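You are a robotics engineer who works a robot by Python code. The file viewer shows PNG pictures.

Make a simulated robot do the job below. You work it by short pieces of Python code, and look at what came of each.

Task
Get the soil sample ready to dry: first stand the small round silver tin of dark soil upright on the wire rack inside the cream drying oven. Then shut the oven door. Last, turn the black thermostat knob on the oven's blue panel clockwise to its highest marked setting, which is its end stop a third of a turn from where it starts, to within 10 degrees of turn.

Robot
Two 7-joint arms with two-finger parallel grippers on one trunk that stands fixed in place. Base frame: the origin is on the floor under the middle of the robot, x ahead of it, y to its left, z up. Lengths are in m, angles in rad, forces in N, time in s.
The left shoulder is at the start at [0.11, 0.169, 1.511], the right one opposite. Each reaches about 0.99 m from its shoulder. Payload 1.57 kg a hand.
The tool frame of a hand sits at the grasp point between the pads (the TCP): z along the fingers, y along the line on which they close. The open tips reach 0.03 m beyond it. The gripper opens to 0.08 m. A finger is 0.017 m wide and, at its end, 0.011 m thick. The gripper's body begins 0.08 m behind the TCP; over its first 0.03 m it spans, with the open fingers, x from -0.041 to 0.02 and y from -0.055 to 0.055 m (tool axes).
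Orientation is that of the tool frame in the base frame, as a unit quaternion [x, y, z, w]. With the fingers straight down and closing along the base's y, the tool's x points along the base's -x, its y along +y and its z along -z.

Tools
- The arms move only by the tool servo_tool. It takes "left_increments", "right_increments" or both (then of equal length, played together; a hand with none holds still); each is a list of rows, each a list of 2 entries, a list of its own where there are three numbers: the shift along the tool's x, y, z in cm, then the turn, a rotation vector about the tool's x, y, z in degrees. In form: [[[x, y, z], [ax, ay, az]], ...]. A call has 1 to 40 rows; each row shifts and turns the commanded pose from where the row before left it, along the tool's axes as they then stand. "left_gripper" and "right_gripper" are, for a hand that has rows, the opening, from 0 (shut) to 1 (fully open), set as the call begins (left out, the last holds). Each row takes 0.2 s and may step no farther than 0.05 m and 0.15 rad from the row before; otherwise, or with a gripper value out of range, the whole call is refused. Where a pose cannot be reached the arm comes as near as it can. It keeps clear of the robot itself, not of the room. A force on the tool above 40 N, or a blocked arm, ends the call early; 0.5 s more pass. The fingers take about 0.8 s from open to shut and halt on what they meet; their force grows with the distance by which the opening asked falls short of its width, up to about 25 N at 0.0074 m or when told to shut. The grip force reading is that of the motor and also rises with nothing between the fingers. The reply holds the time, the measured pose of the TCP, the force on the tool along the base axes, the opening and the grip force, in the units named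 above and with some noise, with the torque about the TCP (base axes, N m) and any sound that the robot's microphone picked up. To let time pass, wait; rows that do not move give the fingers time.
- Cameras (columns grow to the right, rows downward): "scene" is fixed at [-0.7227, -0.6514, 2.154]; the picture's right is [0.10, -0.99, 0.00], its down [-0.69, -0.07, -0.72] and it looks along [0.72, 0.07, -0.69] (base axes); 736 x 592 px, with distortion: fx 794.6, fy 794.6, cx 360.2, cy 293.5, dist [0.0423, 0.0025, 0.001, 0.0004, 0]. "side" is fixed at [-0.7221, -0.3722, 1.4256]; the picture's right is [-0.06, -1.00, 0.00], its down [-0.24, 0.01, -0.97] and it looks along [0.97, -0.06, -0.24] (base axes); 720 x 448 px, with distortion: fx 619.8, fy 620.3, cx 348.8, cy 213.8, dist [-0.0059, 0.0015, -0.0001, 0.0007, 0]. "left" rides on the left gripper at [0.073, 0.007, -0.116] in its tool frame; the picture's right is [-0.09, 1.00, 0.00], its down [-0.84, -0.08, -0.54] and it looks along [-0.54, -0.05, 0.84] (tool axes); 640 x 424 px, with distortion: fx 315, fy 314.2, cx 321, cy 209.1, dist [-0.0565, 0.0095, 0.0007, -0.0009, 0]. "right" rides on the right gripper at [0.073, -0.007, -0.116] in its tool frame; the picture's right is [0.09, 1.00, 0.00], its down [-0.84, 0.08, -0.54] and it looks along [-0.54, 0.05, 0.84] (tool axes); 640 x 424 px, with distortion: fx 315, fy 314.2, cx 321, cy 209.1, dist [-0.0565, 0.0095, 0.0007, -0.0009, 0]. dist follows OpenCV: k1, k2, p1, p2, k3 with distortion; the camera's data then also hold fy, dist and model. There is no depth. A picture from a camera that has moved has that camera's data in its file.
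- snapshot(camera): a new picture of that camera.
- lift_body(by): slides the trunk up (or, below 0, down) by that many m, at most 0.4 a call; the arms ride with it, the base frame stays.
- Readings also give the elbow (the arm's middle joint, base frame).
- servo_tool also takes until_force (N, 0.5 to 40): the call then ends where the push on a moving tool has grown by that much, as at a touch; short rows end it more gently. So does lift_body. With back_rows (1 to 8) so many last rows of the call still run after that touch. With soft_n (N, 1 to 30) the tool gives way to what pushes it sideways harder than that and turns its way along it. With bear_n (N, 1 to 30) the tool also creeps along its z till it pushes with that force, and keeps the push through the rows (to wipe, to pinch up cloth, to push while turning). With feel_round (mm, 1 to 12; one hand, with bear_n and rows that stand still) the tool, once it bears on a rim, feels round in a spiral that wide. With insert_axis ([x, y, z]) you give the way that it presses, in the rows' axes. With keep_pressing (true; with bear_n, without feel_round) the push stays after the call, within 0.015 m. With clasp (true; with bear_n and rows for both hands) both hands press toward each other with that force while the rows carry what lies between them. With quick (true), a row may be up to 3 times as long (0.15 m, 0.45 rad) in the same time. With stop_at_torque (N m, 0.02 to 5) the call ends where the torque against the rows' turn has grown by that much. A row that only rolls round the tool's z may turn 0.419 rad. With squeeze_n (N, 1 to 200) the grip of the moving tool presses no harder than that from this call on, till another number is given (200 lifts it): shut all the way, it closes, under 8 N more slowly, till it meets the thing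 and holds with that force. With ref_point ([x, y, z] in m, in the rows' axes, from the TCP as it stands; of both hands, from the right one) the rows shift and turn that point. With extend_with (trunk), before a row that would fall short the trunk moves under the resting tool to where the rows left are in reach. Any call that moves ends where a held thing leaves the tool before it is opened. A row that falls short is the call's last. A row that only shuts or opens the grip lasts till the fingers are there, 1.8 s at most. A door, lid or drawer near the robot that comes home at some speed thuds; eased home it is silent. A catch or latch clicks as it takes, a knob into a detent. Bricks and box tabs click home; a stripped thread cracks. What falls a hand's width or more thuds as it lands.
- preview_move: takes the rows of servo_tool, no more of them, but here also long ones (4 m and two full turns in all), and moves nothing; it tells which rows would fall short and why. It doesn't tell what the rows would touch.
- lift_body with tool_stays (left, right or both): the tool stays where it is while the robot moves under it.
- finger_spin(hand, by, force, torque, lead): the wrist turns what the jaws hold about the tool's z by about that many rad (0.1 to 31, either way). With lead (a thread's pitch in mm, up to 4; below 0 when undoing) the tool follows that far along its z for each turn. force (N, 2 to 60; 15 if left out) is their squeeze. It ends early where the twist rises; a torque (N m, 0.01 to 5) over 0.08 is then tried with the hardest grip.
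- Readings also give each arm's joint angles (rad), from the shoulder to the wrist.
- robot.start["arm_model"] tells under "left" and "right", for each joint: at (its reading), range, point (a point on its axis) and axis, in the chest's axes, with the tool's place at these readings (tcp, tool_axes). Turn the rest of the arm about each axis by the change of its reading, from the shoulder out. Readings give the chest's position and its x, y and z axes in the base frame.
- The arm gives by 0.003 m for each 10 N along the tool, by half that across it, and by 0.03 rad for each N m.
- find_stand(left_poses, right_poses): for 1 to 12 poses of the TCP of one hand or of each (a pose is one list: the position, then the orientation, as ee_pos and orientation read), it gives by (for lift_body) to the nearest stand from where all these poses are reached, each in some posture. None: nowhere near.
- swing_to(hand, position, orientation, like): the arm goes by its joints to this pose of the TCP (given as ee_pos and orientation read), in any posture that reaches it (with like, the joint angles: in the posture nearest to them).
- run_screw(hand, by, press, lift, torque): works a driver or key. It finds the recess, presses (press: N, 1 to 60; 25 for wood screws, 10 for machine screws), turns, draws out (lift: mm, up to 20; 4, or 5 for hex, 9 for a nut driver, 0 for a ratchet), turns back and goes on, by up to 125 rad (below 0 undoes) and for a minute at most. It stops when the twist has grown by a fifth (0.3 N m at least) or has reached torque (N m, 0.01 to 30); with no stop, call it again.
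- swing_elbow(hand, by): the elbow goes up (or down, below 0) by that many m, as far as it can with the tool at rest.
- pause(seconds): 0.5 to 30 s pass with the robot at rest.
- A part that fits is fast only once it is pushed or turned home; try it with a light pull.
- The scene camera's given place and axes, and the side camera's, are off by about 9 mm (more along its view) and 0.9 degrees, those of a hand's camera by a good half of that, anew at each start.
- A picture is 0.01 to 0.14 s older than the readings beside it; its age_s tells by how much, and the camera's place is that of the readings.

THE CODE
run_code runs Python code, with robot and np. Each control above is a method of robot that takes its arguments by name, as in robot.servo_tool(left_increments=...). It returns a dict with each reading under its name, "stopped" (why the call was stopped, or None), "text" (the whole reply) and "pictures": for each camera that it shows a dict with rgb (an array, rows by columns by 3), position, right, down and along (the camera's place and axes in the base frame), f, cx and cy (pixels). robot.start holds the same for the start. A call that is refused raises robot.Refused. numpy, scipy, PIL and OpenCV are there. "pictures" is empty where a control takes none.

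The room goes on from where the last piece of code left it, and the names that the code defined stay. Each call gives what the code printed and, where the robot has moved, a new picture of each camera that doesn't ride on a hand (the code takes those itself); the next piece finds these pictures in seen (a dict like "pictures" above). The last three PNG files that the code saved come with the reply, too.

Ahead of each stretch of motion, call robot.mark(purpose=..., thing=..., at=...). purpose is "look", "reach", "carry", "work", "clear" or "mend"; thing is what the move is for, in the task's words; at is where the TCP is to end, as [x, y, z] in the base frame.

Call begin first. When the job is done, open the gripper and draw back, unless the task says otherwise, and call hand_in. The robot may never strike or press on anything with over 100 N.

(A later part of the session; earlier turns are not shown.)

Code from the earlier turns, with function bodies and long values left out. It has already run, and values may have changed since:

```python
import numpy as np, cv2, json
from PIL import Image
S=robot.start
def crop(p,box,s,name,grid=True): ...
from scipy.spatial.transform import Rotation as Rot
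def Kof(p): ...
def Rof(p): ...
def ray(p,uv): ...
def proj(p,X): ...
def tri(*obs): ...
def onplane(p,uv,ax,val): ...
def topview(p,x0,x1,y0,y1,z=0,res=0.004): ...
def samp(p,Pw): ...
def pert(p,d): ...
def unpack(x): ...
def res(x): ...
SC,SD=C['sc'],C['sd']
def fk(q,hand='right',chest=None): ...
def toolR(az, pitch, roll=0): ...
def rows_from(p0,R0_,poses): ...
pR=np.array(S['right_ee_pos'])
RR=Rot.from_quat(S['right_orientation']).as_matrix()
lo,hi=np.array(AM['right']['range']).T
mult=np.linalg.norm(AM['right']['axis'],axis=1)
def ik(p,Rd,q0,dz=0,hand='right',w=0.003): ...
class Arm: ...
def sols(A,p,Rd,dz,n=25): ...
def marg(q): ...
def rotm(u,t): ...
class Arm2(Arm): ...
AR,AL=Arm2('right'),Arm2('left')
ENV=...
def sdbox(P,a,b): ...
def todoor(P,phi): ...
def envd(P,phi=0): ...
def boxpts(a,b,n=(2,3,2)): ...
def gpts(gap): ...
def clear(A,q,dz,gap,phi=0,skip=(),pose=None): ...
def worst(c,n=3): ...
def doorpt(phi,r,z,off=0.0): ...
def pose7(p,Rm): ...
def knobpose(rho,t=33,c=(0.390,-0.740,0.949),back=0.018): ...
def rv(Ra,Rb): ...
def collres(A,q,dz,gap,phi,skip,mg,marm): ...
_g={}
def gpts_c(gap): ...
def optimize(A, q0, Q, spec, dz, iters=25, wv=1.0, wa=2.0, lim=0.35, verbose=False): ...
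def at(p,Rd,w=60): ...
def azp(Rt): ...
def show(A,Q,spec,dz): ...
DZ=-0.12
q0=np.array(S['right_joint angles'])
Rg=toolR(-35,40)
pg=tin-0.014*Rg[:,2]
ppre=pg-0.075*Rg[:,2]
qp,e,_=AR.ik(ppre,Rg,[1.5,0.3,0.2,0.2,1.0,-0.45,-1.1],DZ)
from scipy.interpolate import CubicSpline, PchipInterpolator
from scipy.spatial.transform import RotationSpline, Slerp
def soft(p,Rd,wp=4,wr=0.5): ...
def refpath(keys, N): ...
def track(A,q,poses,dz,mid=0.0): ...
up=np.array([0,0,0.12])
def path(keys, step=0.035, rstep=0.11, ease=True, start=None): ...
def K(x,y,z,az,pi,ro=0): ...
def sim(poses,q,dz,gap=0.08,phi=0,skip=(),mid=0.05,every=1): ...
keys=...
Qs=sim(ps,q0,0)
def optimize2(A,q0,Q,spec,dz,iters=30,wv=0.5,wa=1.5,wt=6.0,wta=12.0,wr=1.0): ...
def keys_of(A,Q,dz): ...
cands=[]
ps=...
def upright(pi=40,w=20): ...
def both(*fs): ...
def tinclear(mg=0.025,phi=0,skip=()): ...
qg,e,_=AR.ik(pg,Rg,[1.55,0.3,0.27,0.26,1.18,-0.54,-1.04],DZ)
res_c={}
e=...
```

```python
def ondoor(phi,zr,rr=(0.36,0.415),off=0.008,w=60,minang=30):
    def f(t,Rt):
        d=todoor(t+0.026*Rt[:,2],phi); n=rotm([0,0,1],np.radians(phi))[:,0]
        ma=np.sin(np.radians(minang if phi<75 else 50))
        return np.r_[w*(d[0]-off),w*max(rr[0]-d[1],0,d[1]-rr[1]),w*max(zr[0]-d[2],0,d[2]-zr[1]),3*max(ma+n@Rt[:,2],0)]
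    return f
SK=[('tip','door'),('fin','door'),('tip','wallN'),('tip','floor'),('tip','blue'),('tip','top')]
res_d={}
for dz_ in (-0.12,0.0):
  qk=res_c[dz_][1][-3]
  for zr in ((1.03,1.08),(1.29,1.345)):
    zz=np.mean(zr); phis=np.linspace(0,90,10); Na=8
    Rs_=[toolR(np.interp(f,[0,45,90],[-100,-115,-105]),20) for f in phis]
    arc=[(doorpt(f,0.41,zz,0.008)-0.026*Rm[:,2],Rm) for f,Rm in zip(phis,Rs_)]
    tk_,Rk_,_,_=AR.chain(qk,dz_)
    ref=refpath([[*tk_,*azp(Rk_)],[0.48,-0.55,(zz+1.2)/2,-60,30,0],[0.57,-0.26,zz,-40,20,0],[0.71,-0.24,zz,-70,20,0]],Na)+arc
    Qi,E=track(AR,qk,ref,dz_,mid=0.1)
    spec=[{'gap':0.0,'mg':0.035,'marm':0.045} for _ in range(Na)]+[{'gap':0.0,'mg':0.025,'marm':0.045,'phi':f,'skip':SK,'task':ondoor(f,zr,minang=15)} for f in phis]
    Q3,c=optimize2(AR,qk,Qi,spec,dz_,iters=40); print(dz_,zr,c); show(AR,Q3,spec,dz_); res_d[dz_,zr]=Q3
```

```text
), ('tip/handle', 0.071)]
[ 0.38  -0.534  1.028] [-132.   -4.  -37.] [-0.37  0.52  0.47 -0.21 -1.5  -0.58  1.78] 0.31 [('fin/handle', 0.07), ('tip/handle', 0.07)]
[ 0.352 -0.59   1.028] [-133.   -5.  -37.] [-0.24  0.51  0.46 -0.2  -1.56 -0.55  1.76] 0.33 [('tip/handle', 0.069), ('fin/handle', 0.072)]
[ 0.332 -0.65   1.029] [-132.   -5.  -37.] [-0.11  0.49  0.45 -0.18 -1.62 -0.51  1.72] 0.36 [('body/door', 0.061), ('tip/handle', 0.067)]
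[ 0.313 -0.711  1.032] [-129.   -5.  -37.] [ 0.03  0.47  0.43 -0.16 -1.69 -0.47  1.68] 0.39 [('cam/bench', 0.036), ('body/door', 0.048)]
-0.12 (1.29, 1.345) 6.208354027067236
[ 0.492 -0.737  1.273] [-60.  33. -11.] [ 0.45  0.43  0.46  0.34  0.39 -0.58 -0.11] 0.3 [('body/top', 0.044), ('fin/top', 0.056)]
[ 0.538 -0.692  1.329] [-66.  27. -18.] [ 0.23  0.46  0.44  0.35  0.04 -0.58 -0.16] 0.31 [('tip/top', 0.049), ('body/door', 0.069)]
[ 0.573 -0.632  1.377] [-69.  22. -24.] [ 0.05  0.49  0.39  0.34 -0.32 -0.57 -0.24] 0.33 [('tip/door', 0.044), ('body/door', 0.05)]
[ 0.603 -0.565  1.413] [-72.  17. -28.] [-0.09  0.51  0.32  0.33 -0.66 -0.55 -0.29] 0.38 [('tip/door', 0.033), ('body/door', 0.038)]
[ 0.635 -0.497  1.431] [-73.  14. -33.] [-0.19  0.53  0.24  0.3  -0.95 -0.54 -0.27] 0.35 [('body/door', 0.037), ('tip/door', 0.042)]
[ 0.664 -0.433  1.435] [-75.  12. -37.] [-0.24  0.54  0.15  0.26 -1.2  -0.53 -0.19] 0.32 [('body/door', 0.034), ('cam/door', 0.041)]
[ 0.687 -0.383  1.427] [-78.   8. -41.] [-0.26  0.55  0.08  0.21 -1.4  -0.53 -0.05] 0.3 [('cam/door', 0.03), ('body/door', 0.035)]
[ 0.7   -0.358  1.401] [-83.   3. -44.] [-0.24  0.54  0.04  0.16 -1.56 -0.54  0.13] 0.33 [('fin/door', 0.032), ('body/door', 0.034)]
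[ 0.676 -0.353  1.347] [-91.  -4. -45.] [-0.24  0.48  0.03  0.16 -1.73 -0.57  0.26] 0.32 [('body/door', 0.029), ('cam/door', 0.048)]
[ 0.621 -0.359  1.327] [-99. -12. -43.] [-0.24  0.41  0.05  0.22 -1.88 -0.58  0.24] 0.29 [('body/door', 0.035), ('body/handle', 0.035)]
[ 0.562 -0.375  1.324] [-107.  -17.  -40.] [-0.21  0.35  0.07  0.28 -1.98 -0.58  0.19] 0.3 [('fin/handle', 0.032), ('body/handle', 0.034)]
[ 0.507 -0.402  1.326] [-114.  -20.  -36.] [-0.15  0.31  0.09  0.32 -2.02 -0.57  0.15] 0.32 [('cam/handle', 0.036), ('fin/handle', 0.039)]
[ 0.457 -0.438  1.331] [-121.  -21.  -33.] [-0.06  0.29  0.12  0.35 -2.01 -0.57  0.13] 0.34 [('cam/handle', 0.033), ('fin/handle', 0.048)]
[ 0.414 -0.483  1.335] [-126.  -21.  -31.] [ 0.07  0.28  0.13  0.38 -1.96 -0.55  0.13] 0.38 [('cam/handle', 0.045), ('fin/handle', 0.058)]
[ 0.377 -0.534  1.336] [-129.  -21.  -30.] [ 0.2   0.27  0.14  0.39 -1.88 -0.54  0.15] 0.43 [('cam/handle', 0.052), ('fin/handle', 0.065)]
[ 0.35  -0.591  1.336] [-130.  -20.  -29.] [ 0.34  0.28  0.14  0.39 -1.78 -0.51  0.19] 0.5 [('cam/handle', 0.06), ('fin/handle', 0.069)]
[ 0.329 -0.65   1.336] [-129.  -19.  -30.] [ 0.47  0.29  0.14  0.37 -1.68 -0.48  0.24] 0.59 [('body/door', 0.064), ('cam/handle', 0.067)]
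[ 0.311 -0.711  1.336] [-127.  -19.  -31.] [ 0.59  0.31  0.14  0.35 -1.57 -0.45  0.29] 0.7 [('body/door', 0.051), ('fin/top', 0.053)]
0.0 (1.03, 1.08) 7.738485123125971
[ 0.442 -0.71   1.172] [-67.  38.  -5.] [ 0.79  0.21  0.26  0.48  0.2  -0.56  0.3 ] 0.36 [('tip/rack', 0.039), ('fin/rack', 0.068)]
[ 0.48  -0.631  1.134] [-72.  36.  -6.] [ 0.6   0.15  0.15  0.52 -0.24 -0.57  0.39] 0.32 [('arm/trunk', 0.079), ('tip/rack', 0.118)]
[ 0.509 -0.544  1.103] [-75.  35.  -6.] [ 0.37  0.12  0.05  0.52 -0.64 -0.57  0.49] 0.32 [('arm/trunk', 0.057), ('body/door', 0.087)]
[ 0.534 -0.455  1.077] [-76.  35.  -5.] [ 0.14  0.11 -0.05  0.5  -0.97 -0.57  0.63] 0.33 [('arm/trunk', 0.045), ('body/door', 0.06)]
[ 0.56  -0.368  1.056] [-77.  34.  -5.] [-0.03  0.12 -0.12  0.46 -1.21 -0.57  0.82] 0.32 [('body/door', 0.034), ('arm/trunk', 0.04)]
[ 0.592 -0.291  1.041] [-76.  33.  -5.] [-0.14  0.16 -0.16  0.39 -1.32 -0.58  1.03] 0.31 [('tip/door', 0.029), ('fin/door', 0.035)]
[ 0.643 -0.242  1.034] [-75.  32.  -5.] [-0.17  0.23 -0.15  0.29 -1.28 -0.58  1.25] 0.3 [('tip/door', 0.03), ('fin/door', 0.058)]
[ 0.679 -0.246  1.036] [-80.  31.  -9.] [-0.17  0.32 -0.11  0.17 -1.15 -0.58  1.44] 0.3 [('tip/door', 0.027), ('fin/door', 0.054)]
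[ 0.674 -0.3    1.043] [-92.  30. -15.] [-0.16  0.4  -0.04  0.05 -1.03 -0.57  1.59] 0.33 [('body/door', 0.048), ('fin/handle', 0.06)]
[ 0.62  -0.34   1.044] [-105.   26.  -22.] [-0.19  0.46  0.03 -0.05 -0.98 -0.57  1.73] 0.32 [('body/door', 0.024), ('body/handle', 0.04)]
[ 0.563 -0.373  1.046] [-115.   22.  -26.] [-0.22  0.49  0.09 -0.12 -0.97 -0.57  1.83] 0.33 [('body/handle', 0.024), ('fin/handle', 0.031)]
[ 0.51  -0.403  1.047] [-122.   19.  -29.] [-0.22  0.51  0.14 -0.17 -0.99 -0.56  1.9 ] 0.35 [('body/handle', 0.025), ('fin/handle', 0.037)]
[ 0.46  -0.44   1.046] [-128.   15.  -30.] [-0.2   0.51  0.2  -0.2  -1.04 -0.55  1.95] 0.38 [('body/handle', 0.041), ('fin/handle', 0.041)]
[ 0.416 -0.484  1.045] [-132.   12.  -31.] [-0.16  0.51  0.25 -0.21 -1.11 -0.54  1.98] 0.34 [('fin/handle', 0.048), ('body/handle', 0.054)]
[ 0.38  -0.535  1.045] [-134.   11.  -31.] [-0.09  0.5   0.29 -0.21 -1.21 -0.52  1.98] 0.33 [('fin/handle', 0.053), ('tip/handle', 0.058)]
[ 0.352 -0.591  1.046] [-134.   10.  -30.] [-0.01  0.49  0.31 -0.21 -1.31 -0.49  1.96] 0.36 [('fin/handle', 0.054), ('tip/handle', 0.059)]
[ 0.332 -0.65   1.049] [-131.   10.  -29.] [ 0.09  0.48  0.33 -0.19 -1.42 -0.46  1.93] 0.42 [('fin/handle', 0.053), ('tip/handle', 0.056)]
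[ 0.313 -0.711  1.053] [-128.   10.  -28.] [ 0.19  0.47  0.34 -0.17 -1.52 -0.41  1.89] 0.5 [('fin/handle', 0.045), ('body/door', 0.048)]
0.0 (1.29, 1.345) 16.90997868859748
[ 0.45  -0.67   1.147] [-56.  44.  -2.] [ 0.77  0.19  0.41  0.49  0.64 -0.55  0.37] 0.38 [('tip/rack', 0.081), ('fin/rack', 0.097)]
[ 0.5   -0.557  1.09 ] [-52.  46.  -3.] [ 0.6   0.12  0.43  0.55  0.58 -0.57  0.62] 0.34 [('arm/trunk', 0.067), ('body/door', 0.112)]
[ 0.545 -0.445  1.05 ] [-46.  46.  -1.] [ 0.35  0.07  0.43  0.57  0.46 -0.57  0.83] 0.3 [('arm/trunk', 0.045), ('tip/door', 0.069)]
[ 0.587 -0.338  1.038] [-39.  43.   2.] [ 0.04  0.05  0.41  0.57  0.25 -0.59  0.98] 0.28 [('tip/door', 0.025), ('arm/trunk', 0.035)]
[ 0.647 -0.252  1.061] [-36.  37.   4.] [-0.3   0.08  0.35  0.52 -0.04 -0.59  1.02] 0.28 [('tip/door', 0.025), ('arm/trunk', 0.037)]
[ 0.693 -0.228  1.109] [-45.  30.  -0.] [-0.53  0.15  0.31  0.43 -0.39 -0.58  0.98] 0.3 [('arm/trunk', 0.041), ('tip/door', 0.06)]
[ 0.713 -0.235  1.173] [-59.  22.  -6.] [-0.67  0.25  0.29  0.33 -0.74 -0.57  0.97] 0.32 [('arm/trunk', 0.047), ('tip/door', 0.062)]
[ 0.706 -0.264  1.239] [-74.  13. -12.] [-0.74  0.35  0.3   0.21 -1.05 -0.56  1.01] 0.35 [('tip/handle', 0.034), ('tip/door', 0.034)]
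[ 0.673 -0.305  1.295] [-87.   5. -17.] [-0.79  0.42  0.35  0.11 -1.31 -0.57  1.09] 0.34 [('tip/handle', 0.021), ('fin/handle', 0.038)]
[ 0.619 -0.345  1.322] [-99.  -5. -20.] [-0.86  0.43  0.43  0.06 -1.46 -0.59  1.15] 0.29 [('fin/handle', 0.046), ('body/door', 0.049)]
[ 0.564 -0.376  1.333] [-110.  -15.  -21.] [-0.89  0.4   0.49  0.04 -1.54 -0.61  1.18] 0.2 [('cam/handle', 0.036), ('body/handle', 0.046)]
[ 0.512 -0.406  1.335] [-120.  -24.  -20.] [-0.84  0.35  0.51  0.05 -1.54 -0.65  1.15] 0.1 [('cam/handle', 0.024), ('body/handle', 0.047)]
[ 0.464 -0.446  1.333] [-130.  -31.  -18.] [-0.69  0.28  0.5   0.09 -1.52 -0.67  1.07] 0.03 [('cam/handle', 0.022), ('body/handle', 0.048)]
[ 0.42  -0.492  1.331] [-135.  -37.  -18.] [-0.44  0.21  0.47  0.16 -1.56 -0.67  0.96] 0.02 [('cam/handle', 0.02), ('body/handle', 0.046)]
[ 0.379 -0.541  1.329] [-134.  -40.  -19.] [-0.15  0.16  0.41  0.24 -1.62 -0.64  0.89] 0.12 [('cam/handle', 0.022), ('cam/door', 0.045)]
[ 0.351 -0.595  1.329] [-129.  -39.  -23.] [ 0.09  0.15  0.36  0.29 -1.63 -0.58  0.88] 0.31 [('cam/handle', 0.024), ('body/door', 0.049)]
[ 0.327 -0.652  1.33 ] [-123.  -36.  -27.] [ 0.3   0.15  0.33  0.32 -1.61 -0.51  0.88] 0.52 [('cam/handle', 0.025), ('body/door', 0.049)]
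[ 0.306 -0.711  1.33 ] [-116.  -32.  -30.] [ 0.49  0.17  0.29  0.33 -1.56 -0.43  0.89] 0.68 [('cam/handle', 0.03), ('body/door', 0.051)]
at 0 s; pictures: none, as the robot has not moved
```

```python
N=16
spec=[{'lim':min(0.33,0.1+0.06*k),'mg':0.06,'marm':0.07} for k in range(N)]; spec[-1]={'task':at(ppre+up,Rg),'lim':0.33}
Q1,c=optimize2(AR,q0,cands[1][0],spec,0,wt=8,wta=20); print(c)
ps1=path([(pR,RR)]+keys_of(AR,Q1[:-1],0)+[(ppre+up,Rg)],step=0.042,rstep=0.13)
Qs=sim(ps1,q0,0,every=2)
rows1=rows_from(pR,RR,ps1)
print(len(ps1),max(np.linalg.norm(r_[0]) for r_ in rows1),max(np.linalg.norm(r_[1]) for r_ in rows1),robot.preview_move(right_increments=rows1)['text'])
```

```text
8.73990963443117
1 [ 0.658 -0.167  1.204] [43. 87. 42.] [ 0.91  0.61 -0.58  0.08  0.27 -0.64  0.31] 0.0 [('body/door', 0.076), ('fin/door', 0.078)]
3 [ 0.674 -0.165  1.268] [44. 75. 37.] [ 1.01  0.61 -0.58  0.13  0.41 -0.64  0.23] 0.0 [('body/door', 0.061), ('fin/door', 0.069)]
5 [ 0.688 -0.166  1.331] [44. 61. 32.] [ 1.07  0.6  -0.55  0.18  0.55 -0.63  0.14] 0.0 [('body/door', 0.058), ('fin/door', 0.059)]
7 [ 0.694 -0.181  1.385] [46. 47. 28.] [ 1.12  0.57 -0.52  0.21  0.69 -0.62  0.04] 0.0 [('body/door', 0.056), ('fin/door', 0.058)]
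9 [ 0.689 -0.209  1.424] [49. 33. 27.] [ 1.17  0.52 -0.48  0.24  0.85 -0.59 -0.07] 0.0 [('fin/door', 0.059), ('cam/door', 0.059)]
11 [ 0.672 -0.248  1.45 ] [50. 18. 25.] [ 1.24  0.47 -0.46  0.26  1.01 -0.57 -0.19] 0.0 [('fin/door', 0.061), ('cam/door', 0.061)]
13 [ 0.632 -0.304  1.46 ] [48.  4. 22.] [ 1.34  0.39 -0.46  0.31  1.12 -0.58 -0.29] 0.0 [('fin/door', 0.061), ('tip/door', 0.063)]
15 [ 0.574 -0.361  1.448] [42. -3. 19.] [ 1.43  0.31 -0.45  0.37  1.16 -0.61 -0.29] 0.0 [('tip/door', 0.057), ('fin/door', 0.062)]
17 [ 0.514 -0.411  1.418] [33. -3. 19.] [ 1.5   0.26 -0.39  0.43  1.25 -0.65 -0.24] 0.0 [('tip/door', 0.079), ('fin/door', 0.104)]
19 [ 0.456 -0.457  1.381] [24. -0. 19.] [ 1.6   0.23 -0.31  0.46  1.36 -0.66 -0.21] 0.0 [('arm/trunk', 0.104), ('tip/door', 0.136)]
21 [ 0.399 -0.502  1.339] [15.  4. 19.] [ 1.72  0.21 -0.23  0.48  1.45 -0.67 -0.22] 0.0 [('arm/trunk', 0.091), ('arm/wallN', 0.166)]
23 [ 0.343 -0.546  1.296] [ 6. 10. 18.] [ 1.83  0.2  -0.14  0.48  1.51 -0.67 -0.28] 0.0 [('arm/trunk', 0.08), ('body/wallN', 0.148)]
25 [ 0.289 -0.592  1.253] [-3. 16. 17.] [ 1.89  0.2  -0.05  0.47  1.51 -0.66 -0.39] 0.0 [('arm/trunk', 0.075), ('body/wallN', 0.12)]
27 [ 0.237 -0.642  1.21 ] [-12.  22.  14.] [ 1.9   0.22  0.03  0.44  1.46 -0.64 -0.53] 0.0 [('tip/wallN', 0.074), ('arm/trunk', 0.075)]
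29 [ 0.19  -0.697  1.17 ] [-20.  29.  11.] [ 1.86  0.24  0.1   0.4   1.36 -0.62 -0.7 ] 0.0 [('tip/wallN', 0.04), ('tip/rack', 0.044)]
31 [ 0.148 -0.757  1.13 ] [-29.  36.   5.] [ 1.77  0.27  0.15  0.33  1.19 -0.58 -0.89] 0.0 [('tip/wallN', 0.051), ('tip/rack', 0.061)]
33 [ 0.124 -0.798  1.104] [-35.  40.   0.] [ 1.69  0.31  0.17  0.27  1.06 -0.55 -1.02] 0.0 [('tip/wallN', 0.056), ('fin/wallN', 0.076)]
33 4.164915591948859 7.3861189316189515 every row is in reach
at 0 s; pictures: scene, side
```

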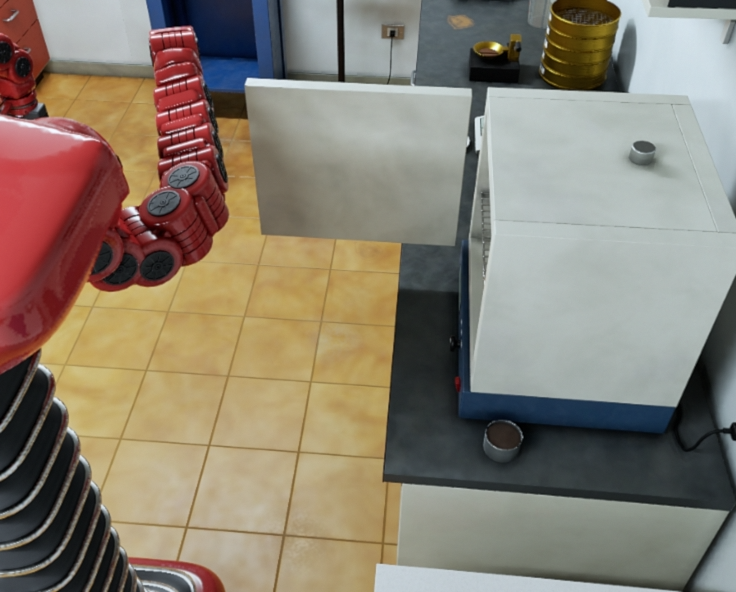

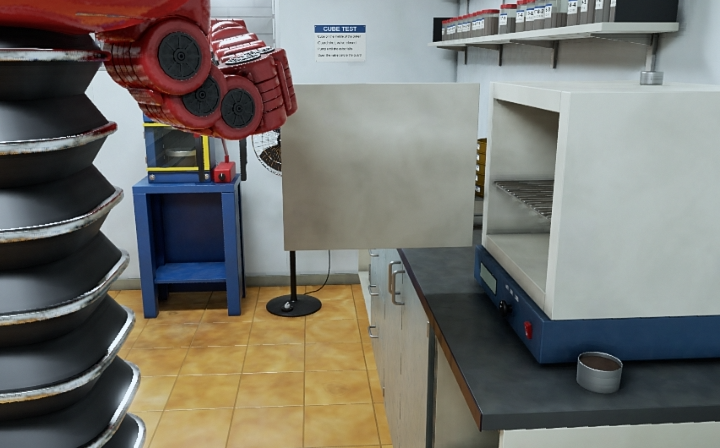

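```python
cmd=(pR,RR); last=S; shots={}
def meas(r=None):
    r=r or last; return np.array(r['right_ee_pos']),Rot.from_quat(r['right_orientation']).as_matrix()
def brief(r):
    for k in ('stopped','time_s','right_ee_pos','right_wrist_force','right_wrist_torque','right_finger_gap','right_gripper_force','right_joint angles','right_elbow','chest position'): print(k,r.get(k))
    print('az/pitch/roll',azp(meas(r)[1]),'cmd err',meas(r)[0]-cmd[0],np.degrees(rv(cmd[1],meas(r)[1])))
    extra=[k for k in r if k not in S and k!='taken']
    for k in extra: print(k,r[k])
def go(poses,**kw):
    global cmd,last
    r=robot.servo_tool(right_increments=rows_from(cmd[0],cmd[1],poses),**kw); last=r; cmd=poses[-1]; brief(r); return r
def snap(name,cam='right'):
    p=robot.snapshot(camera=cam)['pictures'][cam]; shots[name]=p; return p
robot.mark(purpose='reach',thing='small round silver tin of dark soil',at=[float(v) for v in pg])
r=go(ps1,right_gripper=1.0)
p=snap('h1'); Image.fromarray(p['rgb'][::-1,::-1]).resize((1280,848),Image.BICUBIC).save('a.png')
```

```text
stopped None
time_s 9.4
right_ee_pos [0.1245, -0.7981, 1.101]
right_wrist_force [0.3, 0.3, 0.6]
right_wrist_torque [0.06, 0.05, 0.03]
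right_finger_gap 0.08
right_gripper_force 0.0
right_joint angles [1.487, 0.312, 0.332, 0.239, 1.232, -0.539, -1.077]
right_elbow [-0.012, -0.4995, 1.2169]
chest position [0.002, -0.0019, 1.4196]
az/pitch/roll [-35.  40.   0.] cmd err [ 0.0003  0.0003 -0.0032] [-0.2384  0.0926  0.0227]
right joints allow a turn about the tool's z of [4.887, -1.92]
at 9 s; pictures: scene, side, a.png
```

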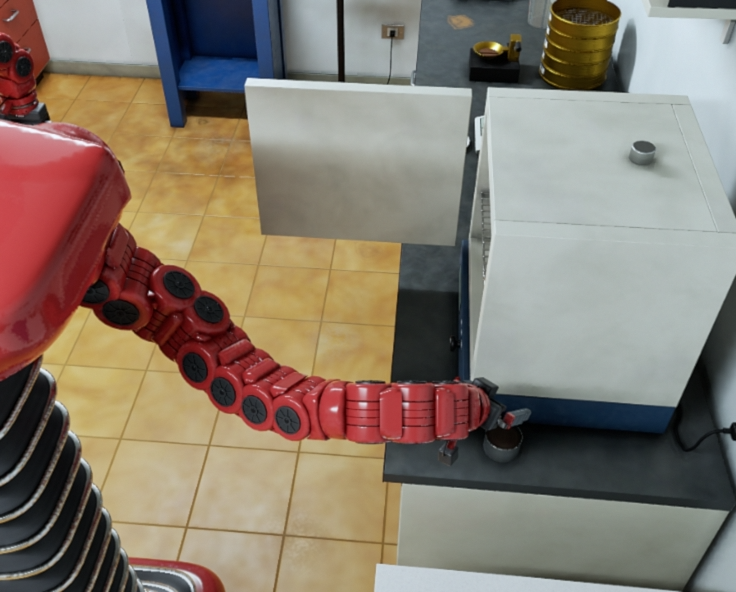

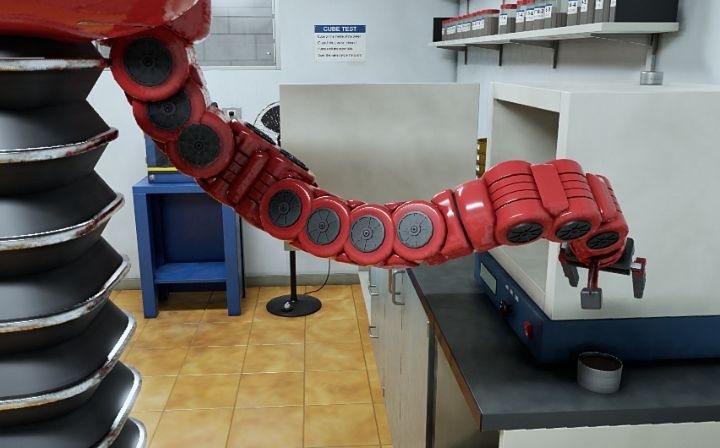

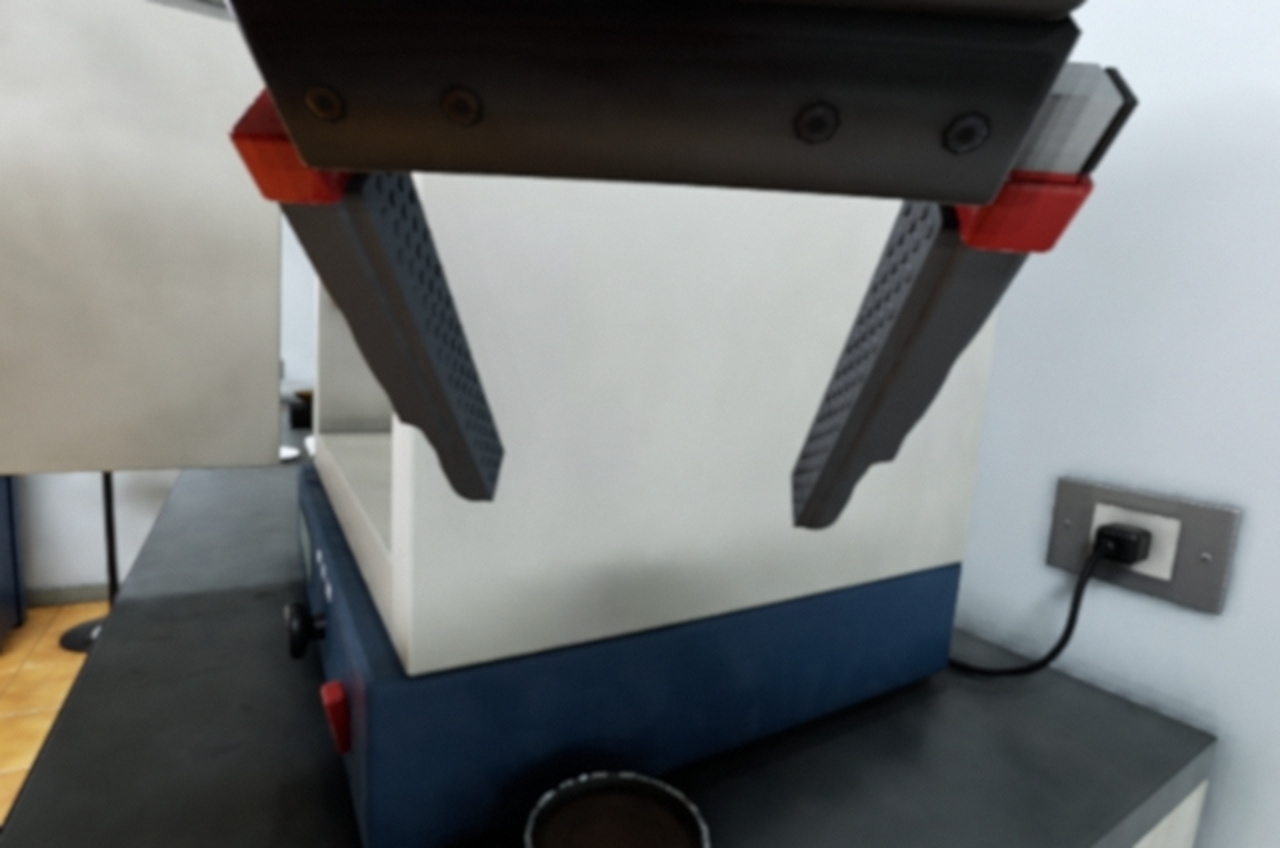

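```python
def fixed(name,src=None):
    p=dict((src or seen)[name]); base={'scene':SC,'side':SD}[name]
    for k in ('position','right','down','along'): p[k]=base[k]
    return p
def overlay(p,box,s_,P3,name,flip=False,lines=()):
    im=np.array(Image.fromarray(p['rgb']).crop(box).resize((int((box[2]-box[0])*s_),int((box[3]-box[1])*s_)),Image.BICUBIC))
    im=(255*(im/255.)**0.7).astype(np.uint8)
    f=lambda u: tuple(np.round((u+0.5-box[:2])*s_).astype(int).tolist())
    if len(P3):
        for u in proj(p,P3): cv2.circle(im,f(u),2,(0,255,0),-1)
    for L in lines:
        uv=proj(p,L)
        for a,b in zip(uv[:-1],uv[1:]): cv2.line(im,f(a),f(b),(0,255,255),1)
    if flip: im=im[::-1,::-1]
    else:
        st=10 if s_>=8 else (20 if s_>=4 else 50)
        for x in range((box[0]//st+1)*st,box[2],st):
            X=int((x+0.5-box[0])*s_); cv2.line(im,(X,0),(X,8),(255,255,0),1); cv2.putText(im,str(x),(X-12,20),0,0.4,(255,255,0),1)
        for y in range((box[1]//st+1)*st,box[3],st):
            Y=int((y+0.5-box[1])*s_); cv2.line(im,(0,Y),(8,Y),(255,255,0),1); cv2.putText(im,str(y),(10,Y+4),0,0.4,(255,255,0),1)
    Image.fromarray(np.ascontiguousarray(im)).save(name)
def circ(c,r_,n=36): a=np.linspace(0,2*np.pi,n+1); return np.array(c)+r_*np.c_[np.cos(a),np.sin(a),0*a]
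t1,R1=meas(); fix1={k:fixed(k) for k in ('scene','side')}
tp=np.array([[x,y,0.03] for x in (-0.0085,0.0085) for y in (-0.051,-0.04,0.04,0.051)]+[[0.073,-0.007,-0.116],[0,0,0]])
overlay(fix1['side'],(540,200,670,330),8,t1+tp@R1.T,'a.png')
overlay(fix1['scene'],(420,360,550,480),8,t1+tp@R1.T,'b.png')
E=ENV
op=np.array([[E['x0'],E['yf'],E['zblue']],[E['x0'],-1.1414,E['zblue']],[E['x0'],-1.1414,0.9127],[E['x0'],E['ypan'],E['zblue']],[0.39,-0.7394,0.949],[0.282,-0.751,0.952],[0.641,-0.7394,0.9983],[0.635,-0.7715,1.027],[0.267,-0.7715,1.027]])
overlay(shots['h1'],(0,0,640,424),2,np.vstack([op,t1+tp[:8]@R1.T]),'c.png',lines=[circ((0.1804,-0.8375,0.94),0.0335)])
```

```text
at 9 s; pictures: a.png, b.png, c.png
```

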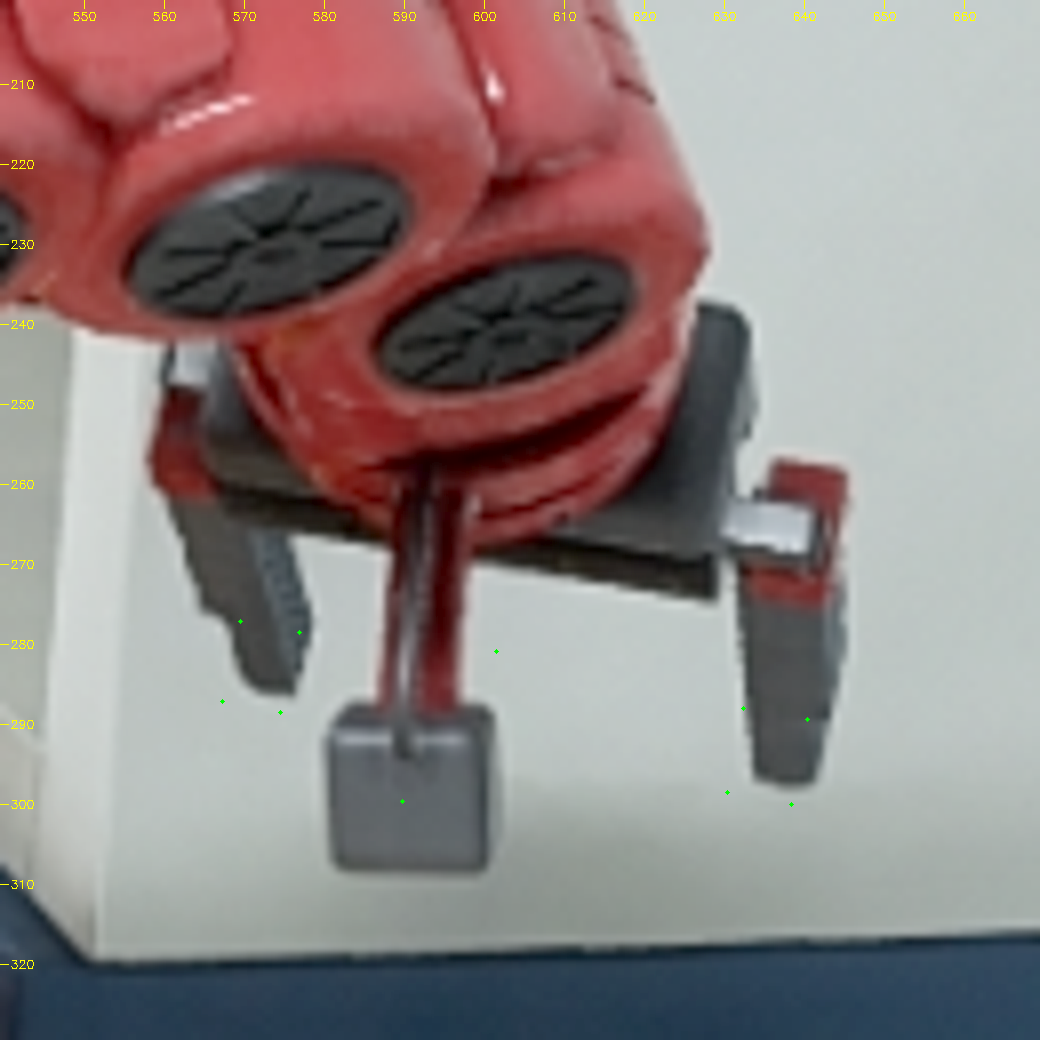

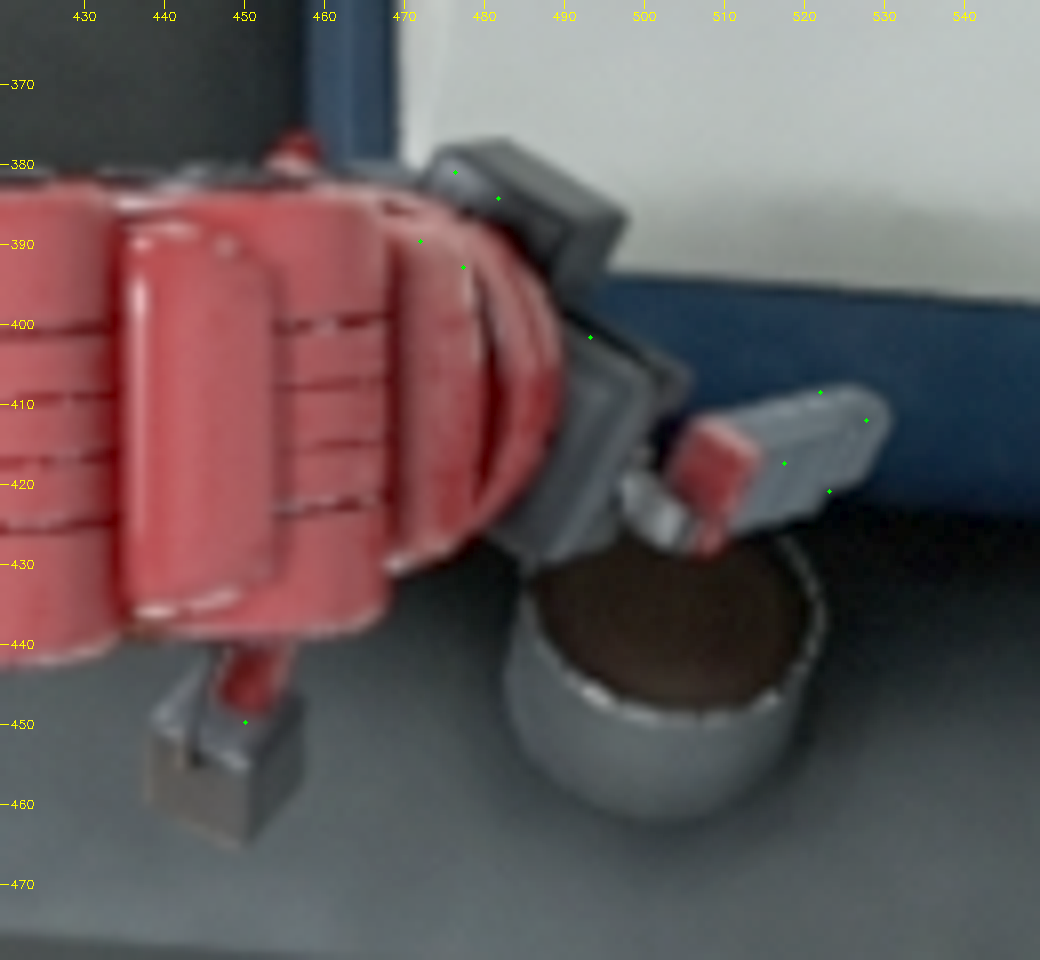

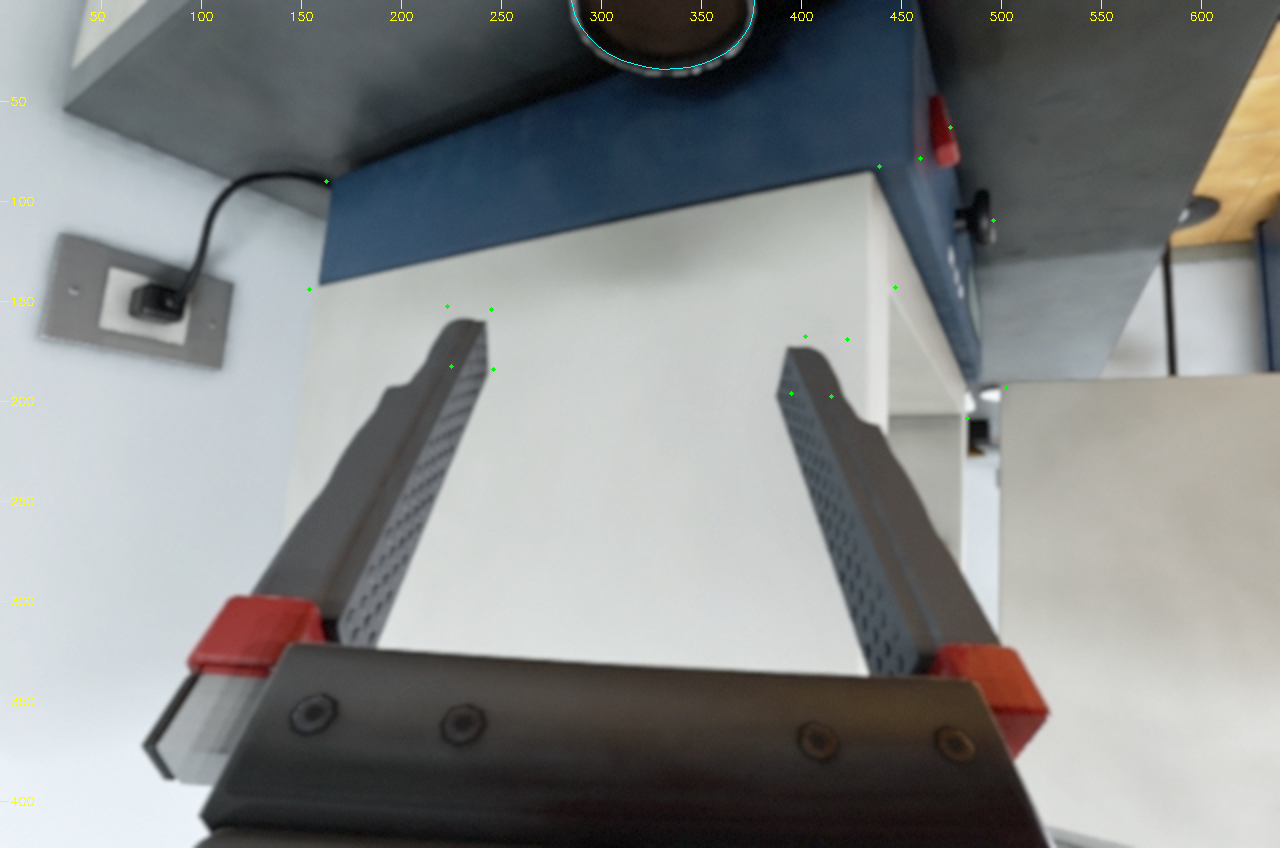

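```python
r=robot.lift_body(by=-0.12); last=r; cmd=(cmd[0]-up,cmd[1]); brief(r)
p=snap('h2'); t2,R2=meas()
overlay(p,(0,0,640,424),2,np.vstack([op,t2+tp[:8]@R2.T]),'a.png',lines=[circ((0.1804,-0.8375,0.94),0.0335),circ((0.1804,-0.8375,0.9007),0.0335)])
overlay(p,(250,60,400,190),8,[],'b.png')
```

```text
stopped None
time_s 11.5
right_ee_pos [0.1239, -0.7991, 0.9815]
right_wrist_force [-0.7, 0.2, -0.8]
right_wrist_torque [0.03, -0.01, -0.03]
right_finger_gap 0.08
right_gripper_force 0.0
right_joint angles [1.48, 0.314, 0.337, 0.237, 1.236, -0.539, -1.077]
right_elbow [-0.0083, -0.5025, 1.0945]
chest position [0.002, -0.0013, 1.2981]
az/pitch/roll [-35.  40.   0.] cmd err [-0.0003 -0.0007 -0.0027] [-0.3375  0.1238  0.0689]
at 12 s; pictures: scene, side, a.png, b.png
```

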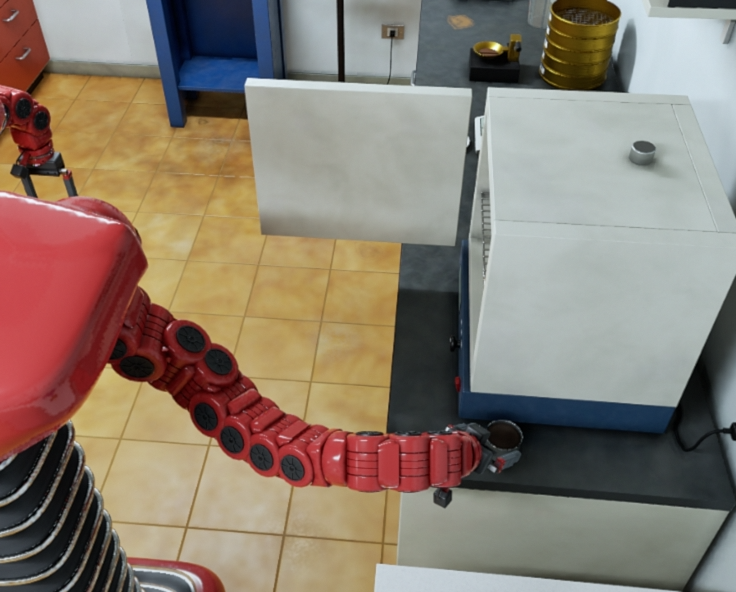

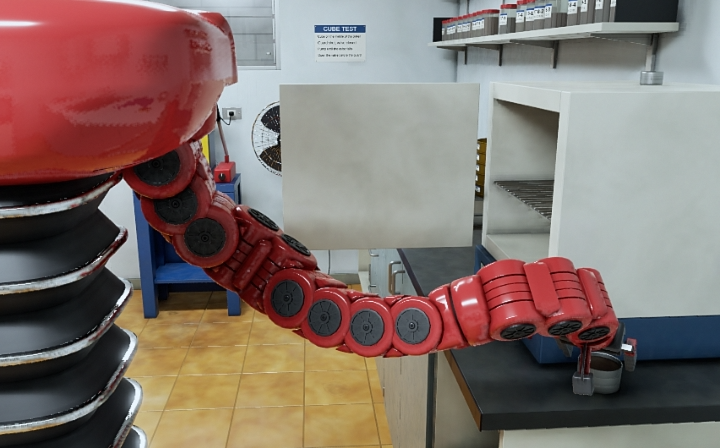

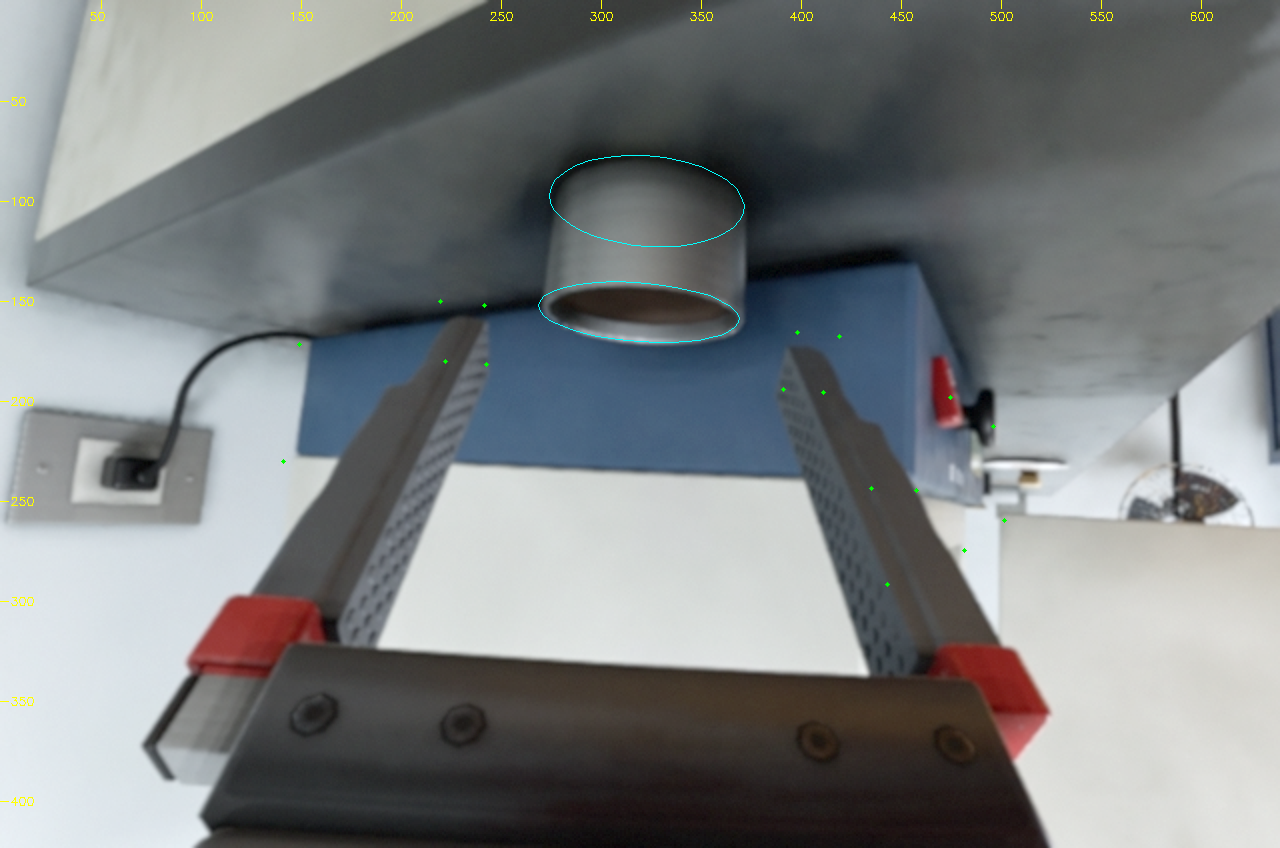

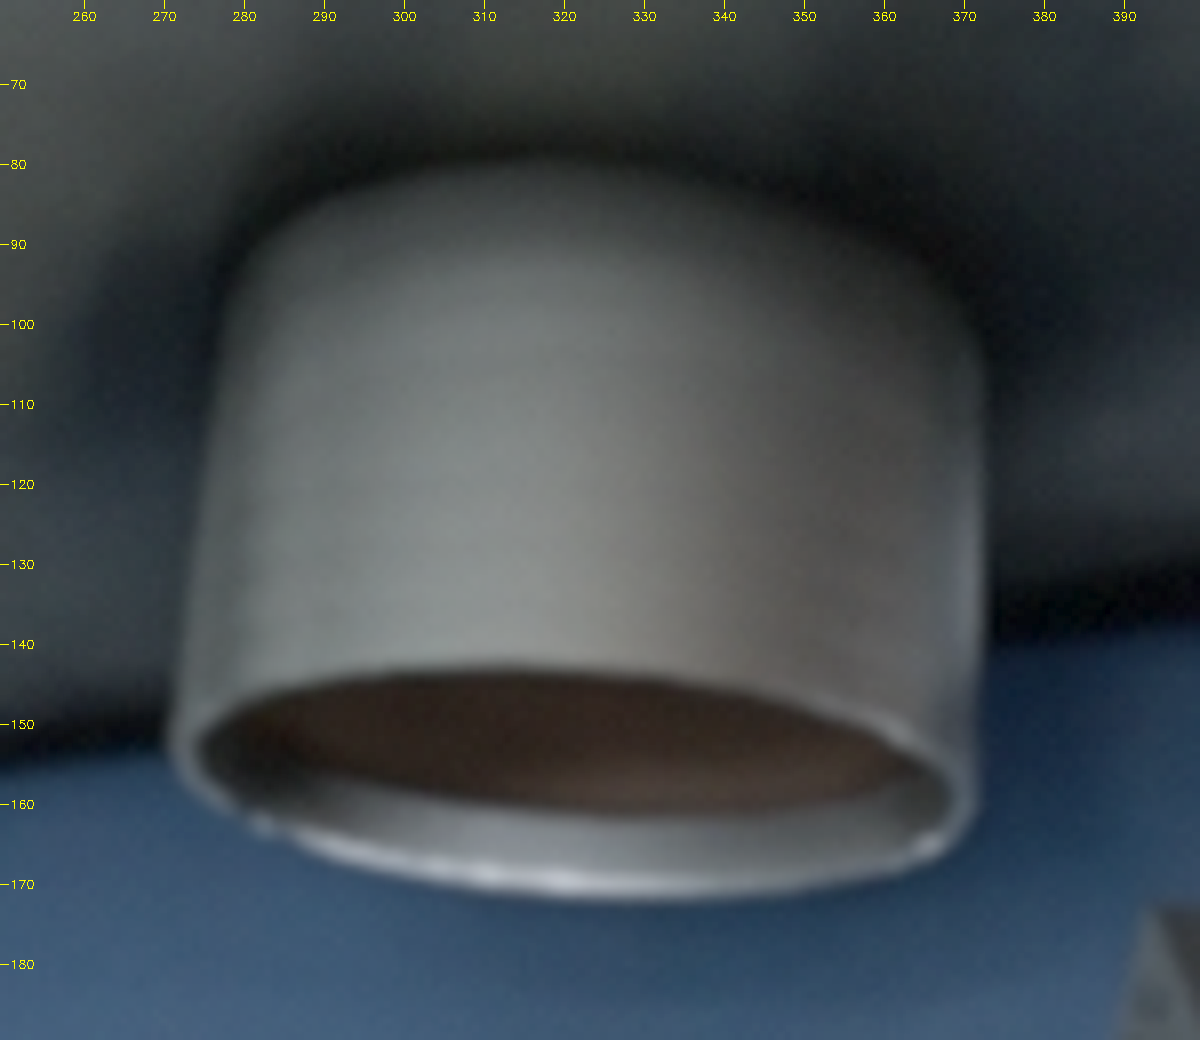

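```python
tin=np.array([0.1812,-0.8362,0.926]); PI=36
Rg=toolR(-33,PI); pg=tin-0.014*Rg[:,2]
sag=np.array([0,0.0004,0.0027])
ps=path([cmd,(pg-0.04*Rg[:,2]+sag,Rg),(pg+sag,Rg)],step=0.018,rstep=0.05)
def gpts(gap):
    g=gap/2
    tips=np.vstack([boxpts((-0.0085,s*g,-0.005),(0.0085,s*(g+0.011),0.03),(2,2,3)) for s in (1,-1)])
    fin=np.vstack([boxpts((-0.01,s*g,-0.08),(0.01,s*(g+0.016),-0.005),(2,2,4)) for s in (1,-1)])
    body=np.vstack([boxpts((-0.041,-0.055,-0.11),(0.02,0.055,-0.078),(3,4,2)),boxpts((-0.041,-0.04,-0.135),(0.03,0.04,-0.135),(2,2,1))])
    cam=boxpts((0.05,-0.024,-0.142),(0.097,0.01,-0.108),(2,2,2))
    return {'tip':tips,'fin':fin,'body':body,'cam':cam}
_g.clear()
def dznow(): return last['chest position'][2]-S['chest position'][2]
Qs=sim(ps,last['right_joint angles'],dznow())
pv=robot.preview_move(right_increments=rows_from(*cmd,ps))['text']; print(pv)
if 'every row' in pv:
    robot.mark(purpose='reach',thing='small round silver tin of dark soil',at=[float(v) for v in pg])
    r=go(ps)
    p=snap('h3'); t3,R3=meas(); print('target',pg)
    overlay(p,(0,0,640,424),2,np.vstack([op,t3+tp[:8]@R3.T]),'a.png',lines=[circ((tin[0],tin[1],0.9405),0.0338),circ((tin[0],tin[1],0.9007),0.0338)])
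```

```text
1 [ 0.128 -0.801  0.979] [-35.  39.   0.] [ 1.48  0.31  0.33  0.24  1.24 -0.53 -1.09] 0.0 [('tip/wallN', 0.052), ('tip/blue', 0.052)]
2 [ 0.136 -0.807  0.969] [-34.  37.   0.] [ 1.49  0.31  0.31  0.22  1.24 -0.52 -1.15] 0.0 [('tip/bench', 0.044), ('tip/wallN', 0.044)]
3 [ 0.146 -0.813  0.959] [-33.  36.  -0.] [ 1.49  0.32  0.28  0.2   1.23 -0.5  -1.22] 0.0 [('tip/bench', 0.033), ('tip/wallN', 0.034)]
4 [ 0.157 -0.82   0.949] [-33.  36.  -0.] [ 1.49  0.33  0.26  0.18  1.2  -0.49 -1.25] 0.0 [('tip/wallN', 0.023), ('tip/blue', 0.023)]
5 [ 0.167 -0.826  0.941] [-33.  36.  -0.] [ 1.48  0.33  0.25  0.17  1.17 -0.48 -1.28] 0.0 [('tip/wallN', 0.014), ('tip/blue', 0.014)]
6 [ 0.172 -0.83   0.937] [-33.  36.   0.] [ 1.47  0.34  0.24  0.16  1.15 -0.47 -1.29] 0.0 [('tip/wallN', 0.008), ('tip/blue', 0.008)]
every row is in reach
stopped None
time_s 13.9
right_ee_pos [0.1709, -0.8301, 0.9365]
right_wrist_force [0.5, -0.4, 0.6]
right_wrist_torque [-0.01, -0.03, 0.0]
right_finger_gap 0.08
right_gripper_force 0.0
right_joint angles [1.475, 0.344, 0.244, 0.154, 1.154, -0.476, -1.309]
right_elbow [0.0258, -0.5259, 1.0867]
chest position [0.0022, -0.0015, 1.2981]
az/pitch/roll [-33.  36.   0.] cmd err [-0.0008 -0.0005 -0.0004] [-0.2924  0.1474  0.1166]
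right joints allow a turn about the tool's z of [5.061, -1.745]
target [ 0.1717 -0.83    0.9342]
at 14 s; pictures: scene, side, a.png
```

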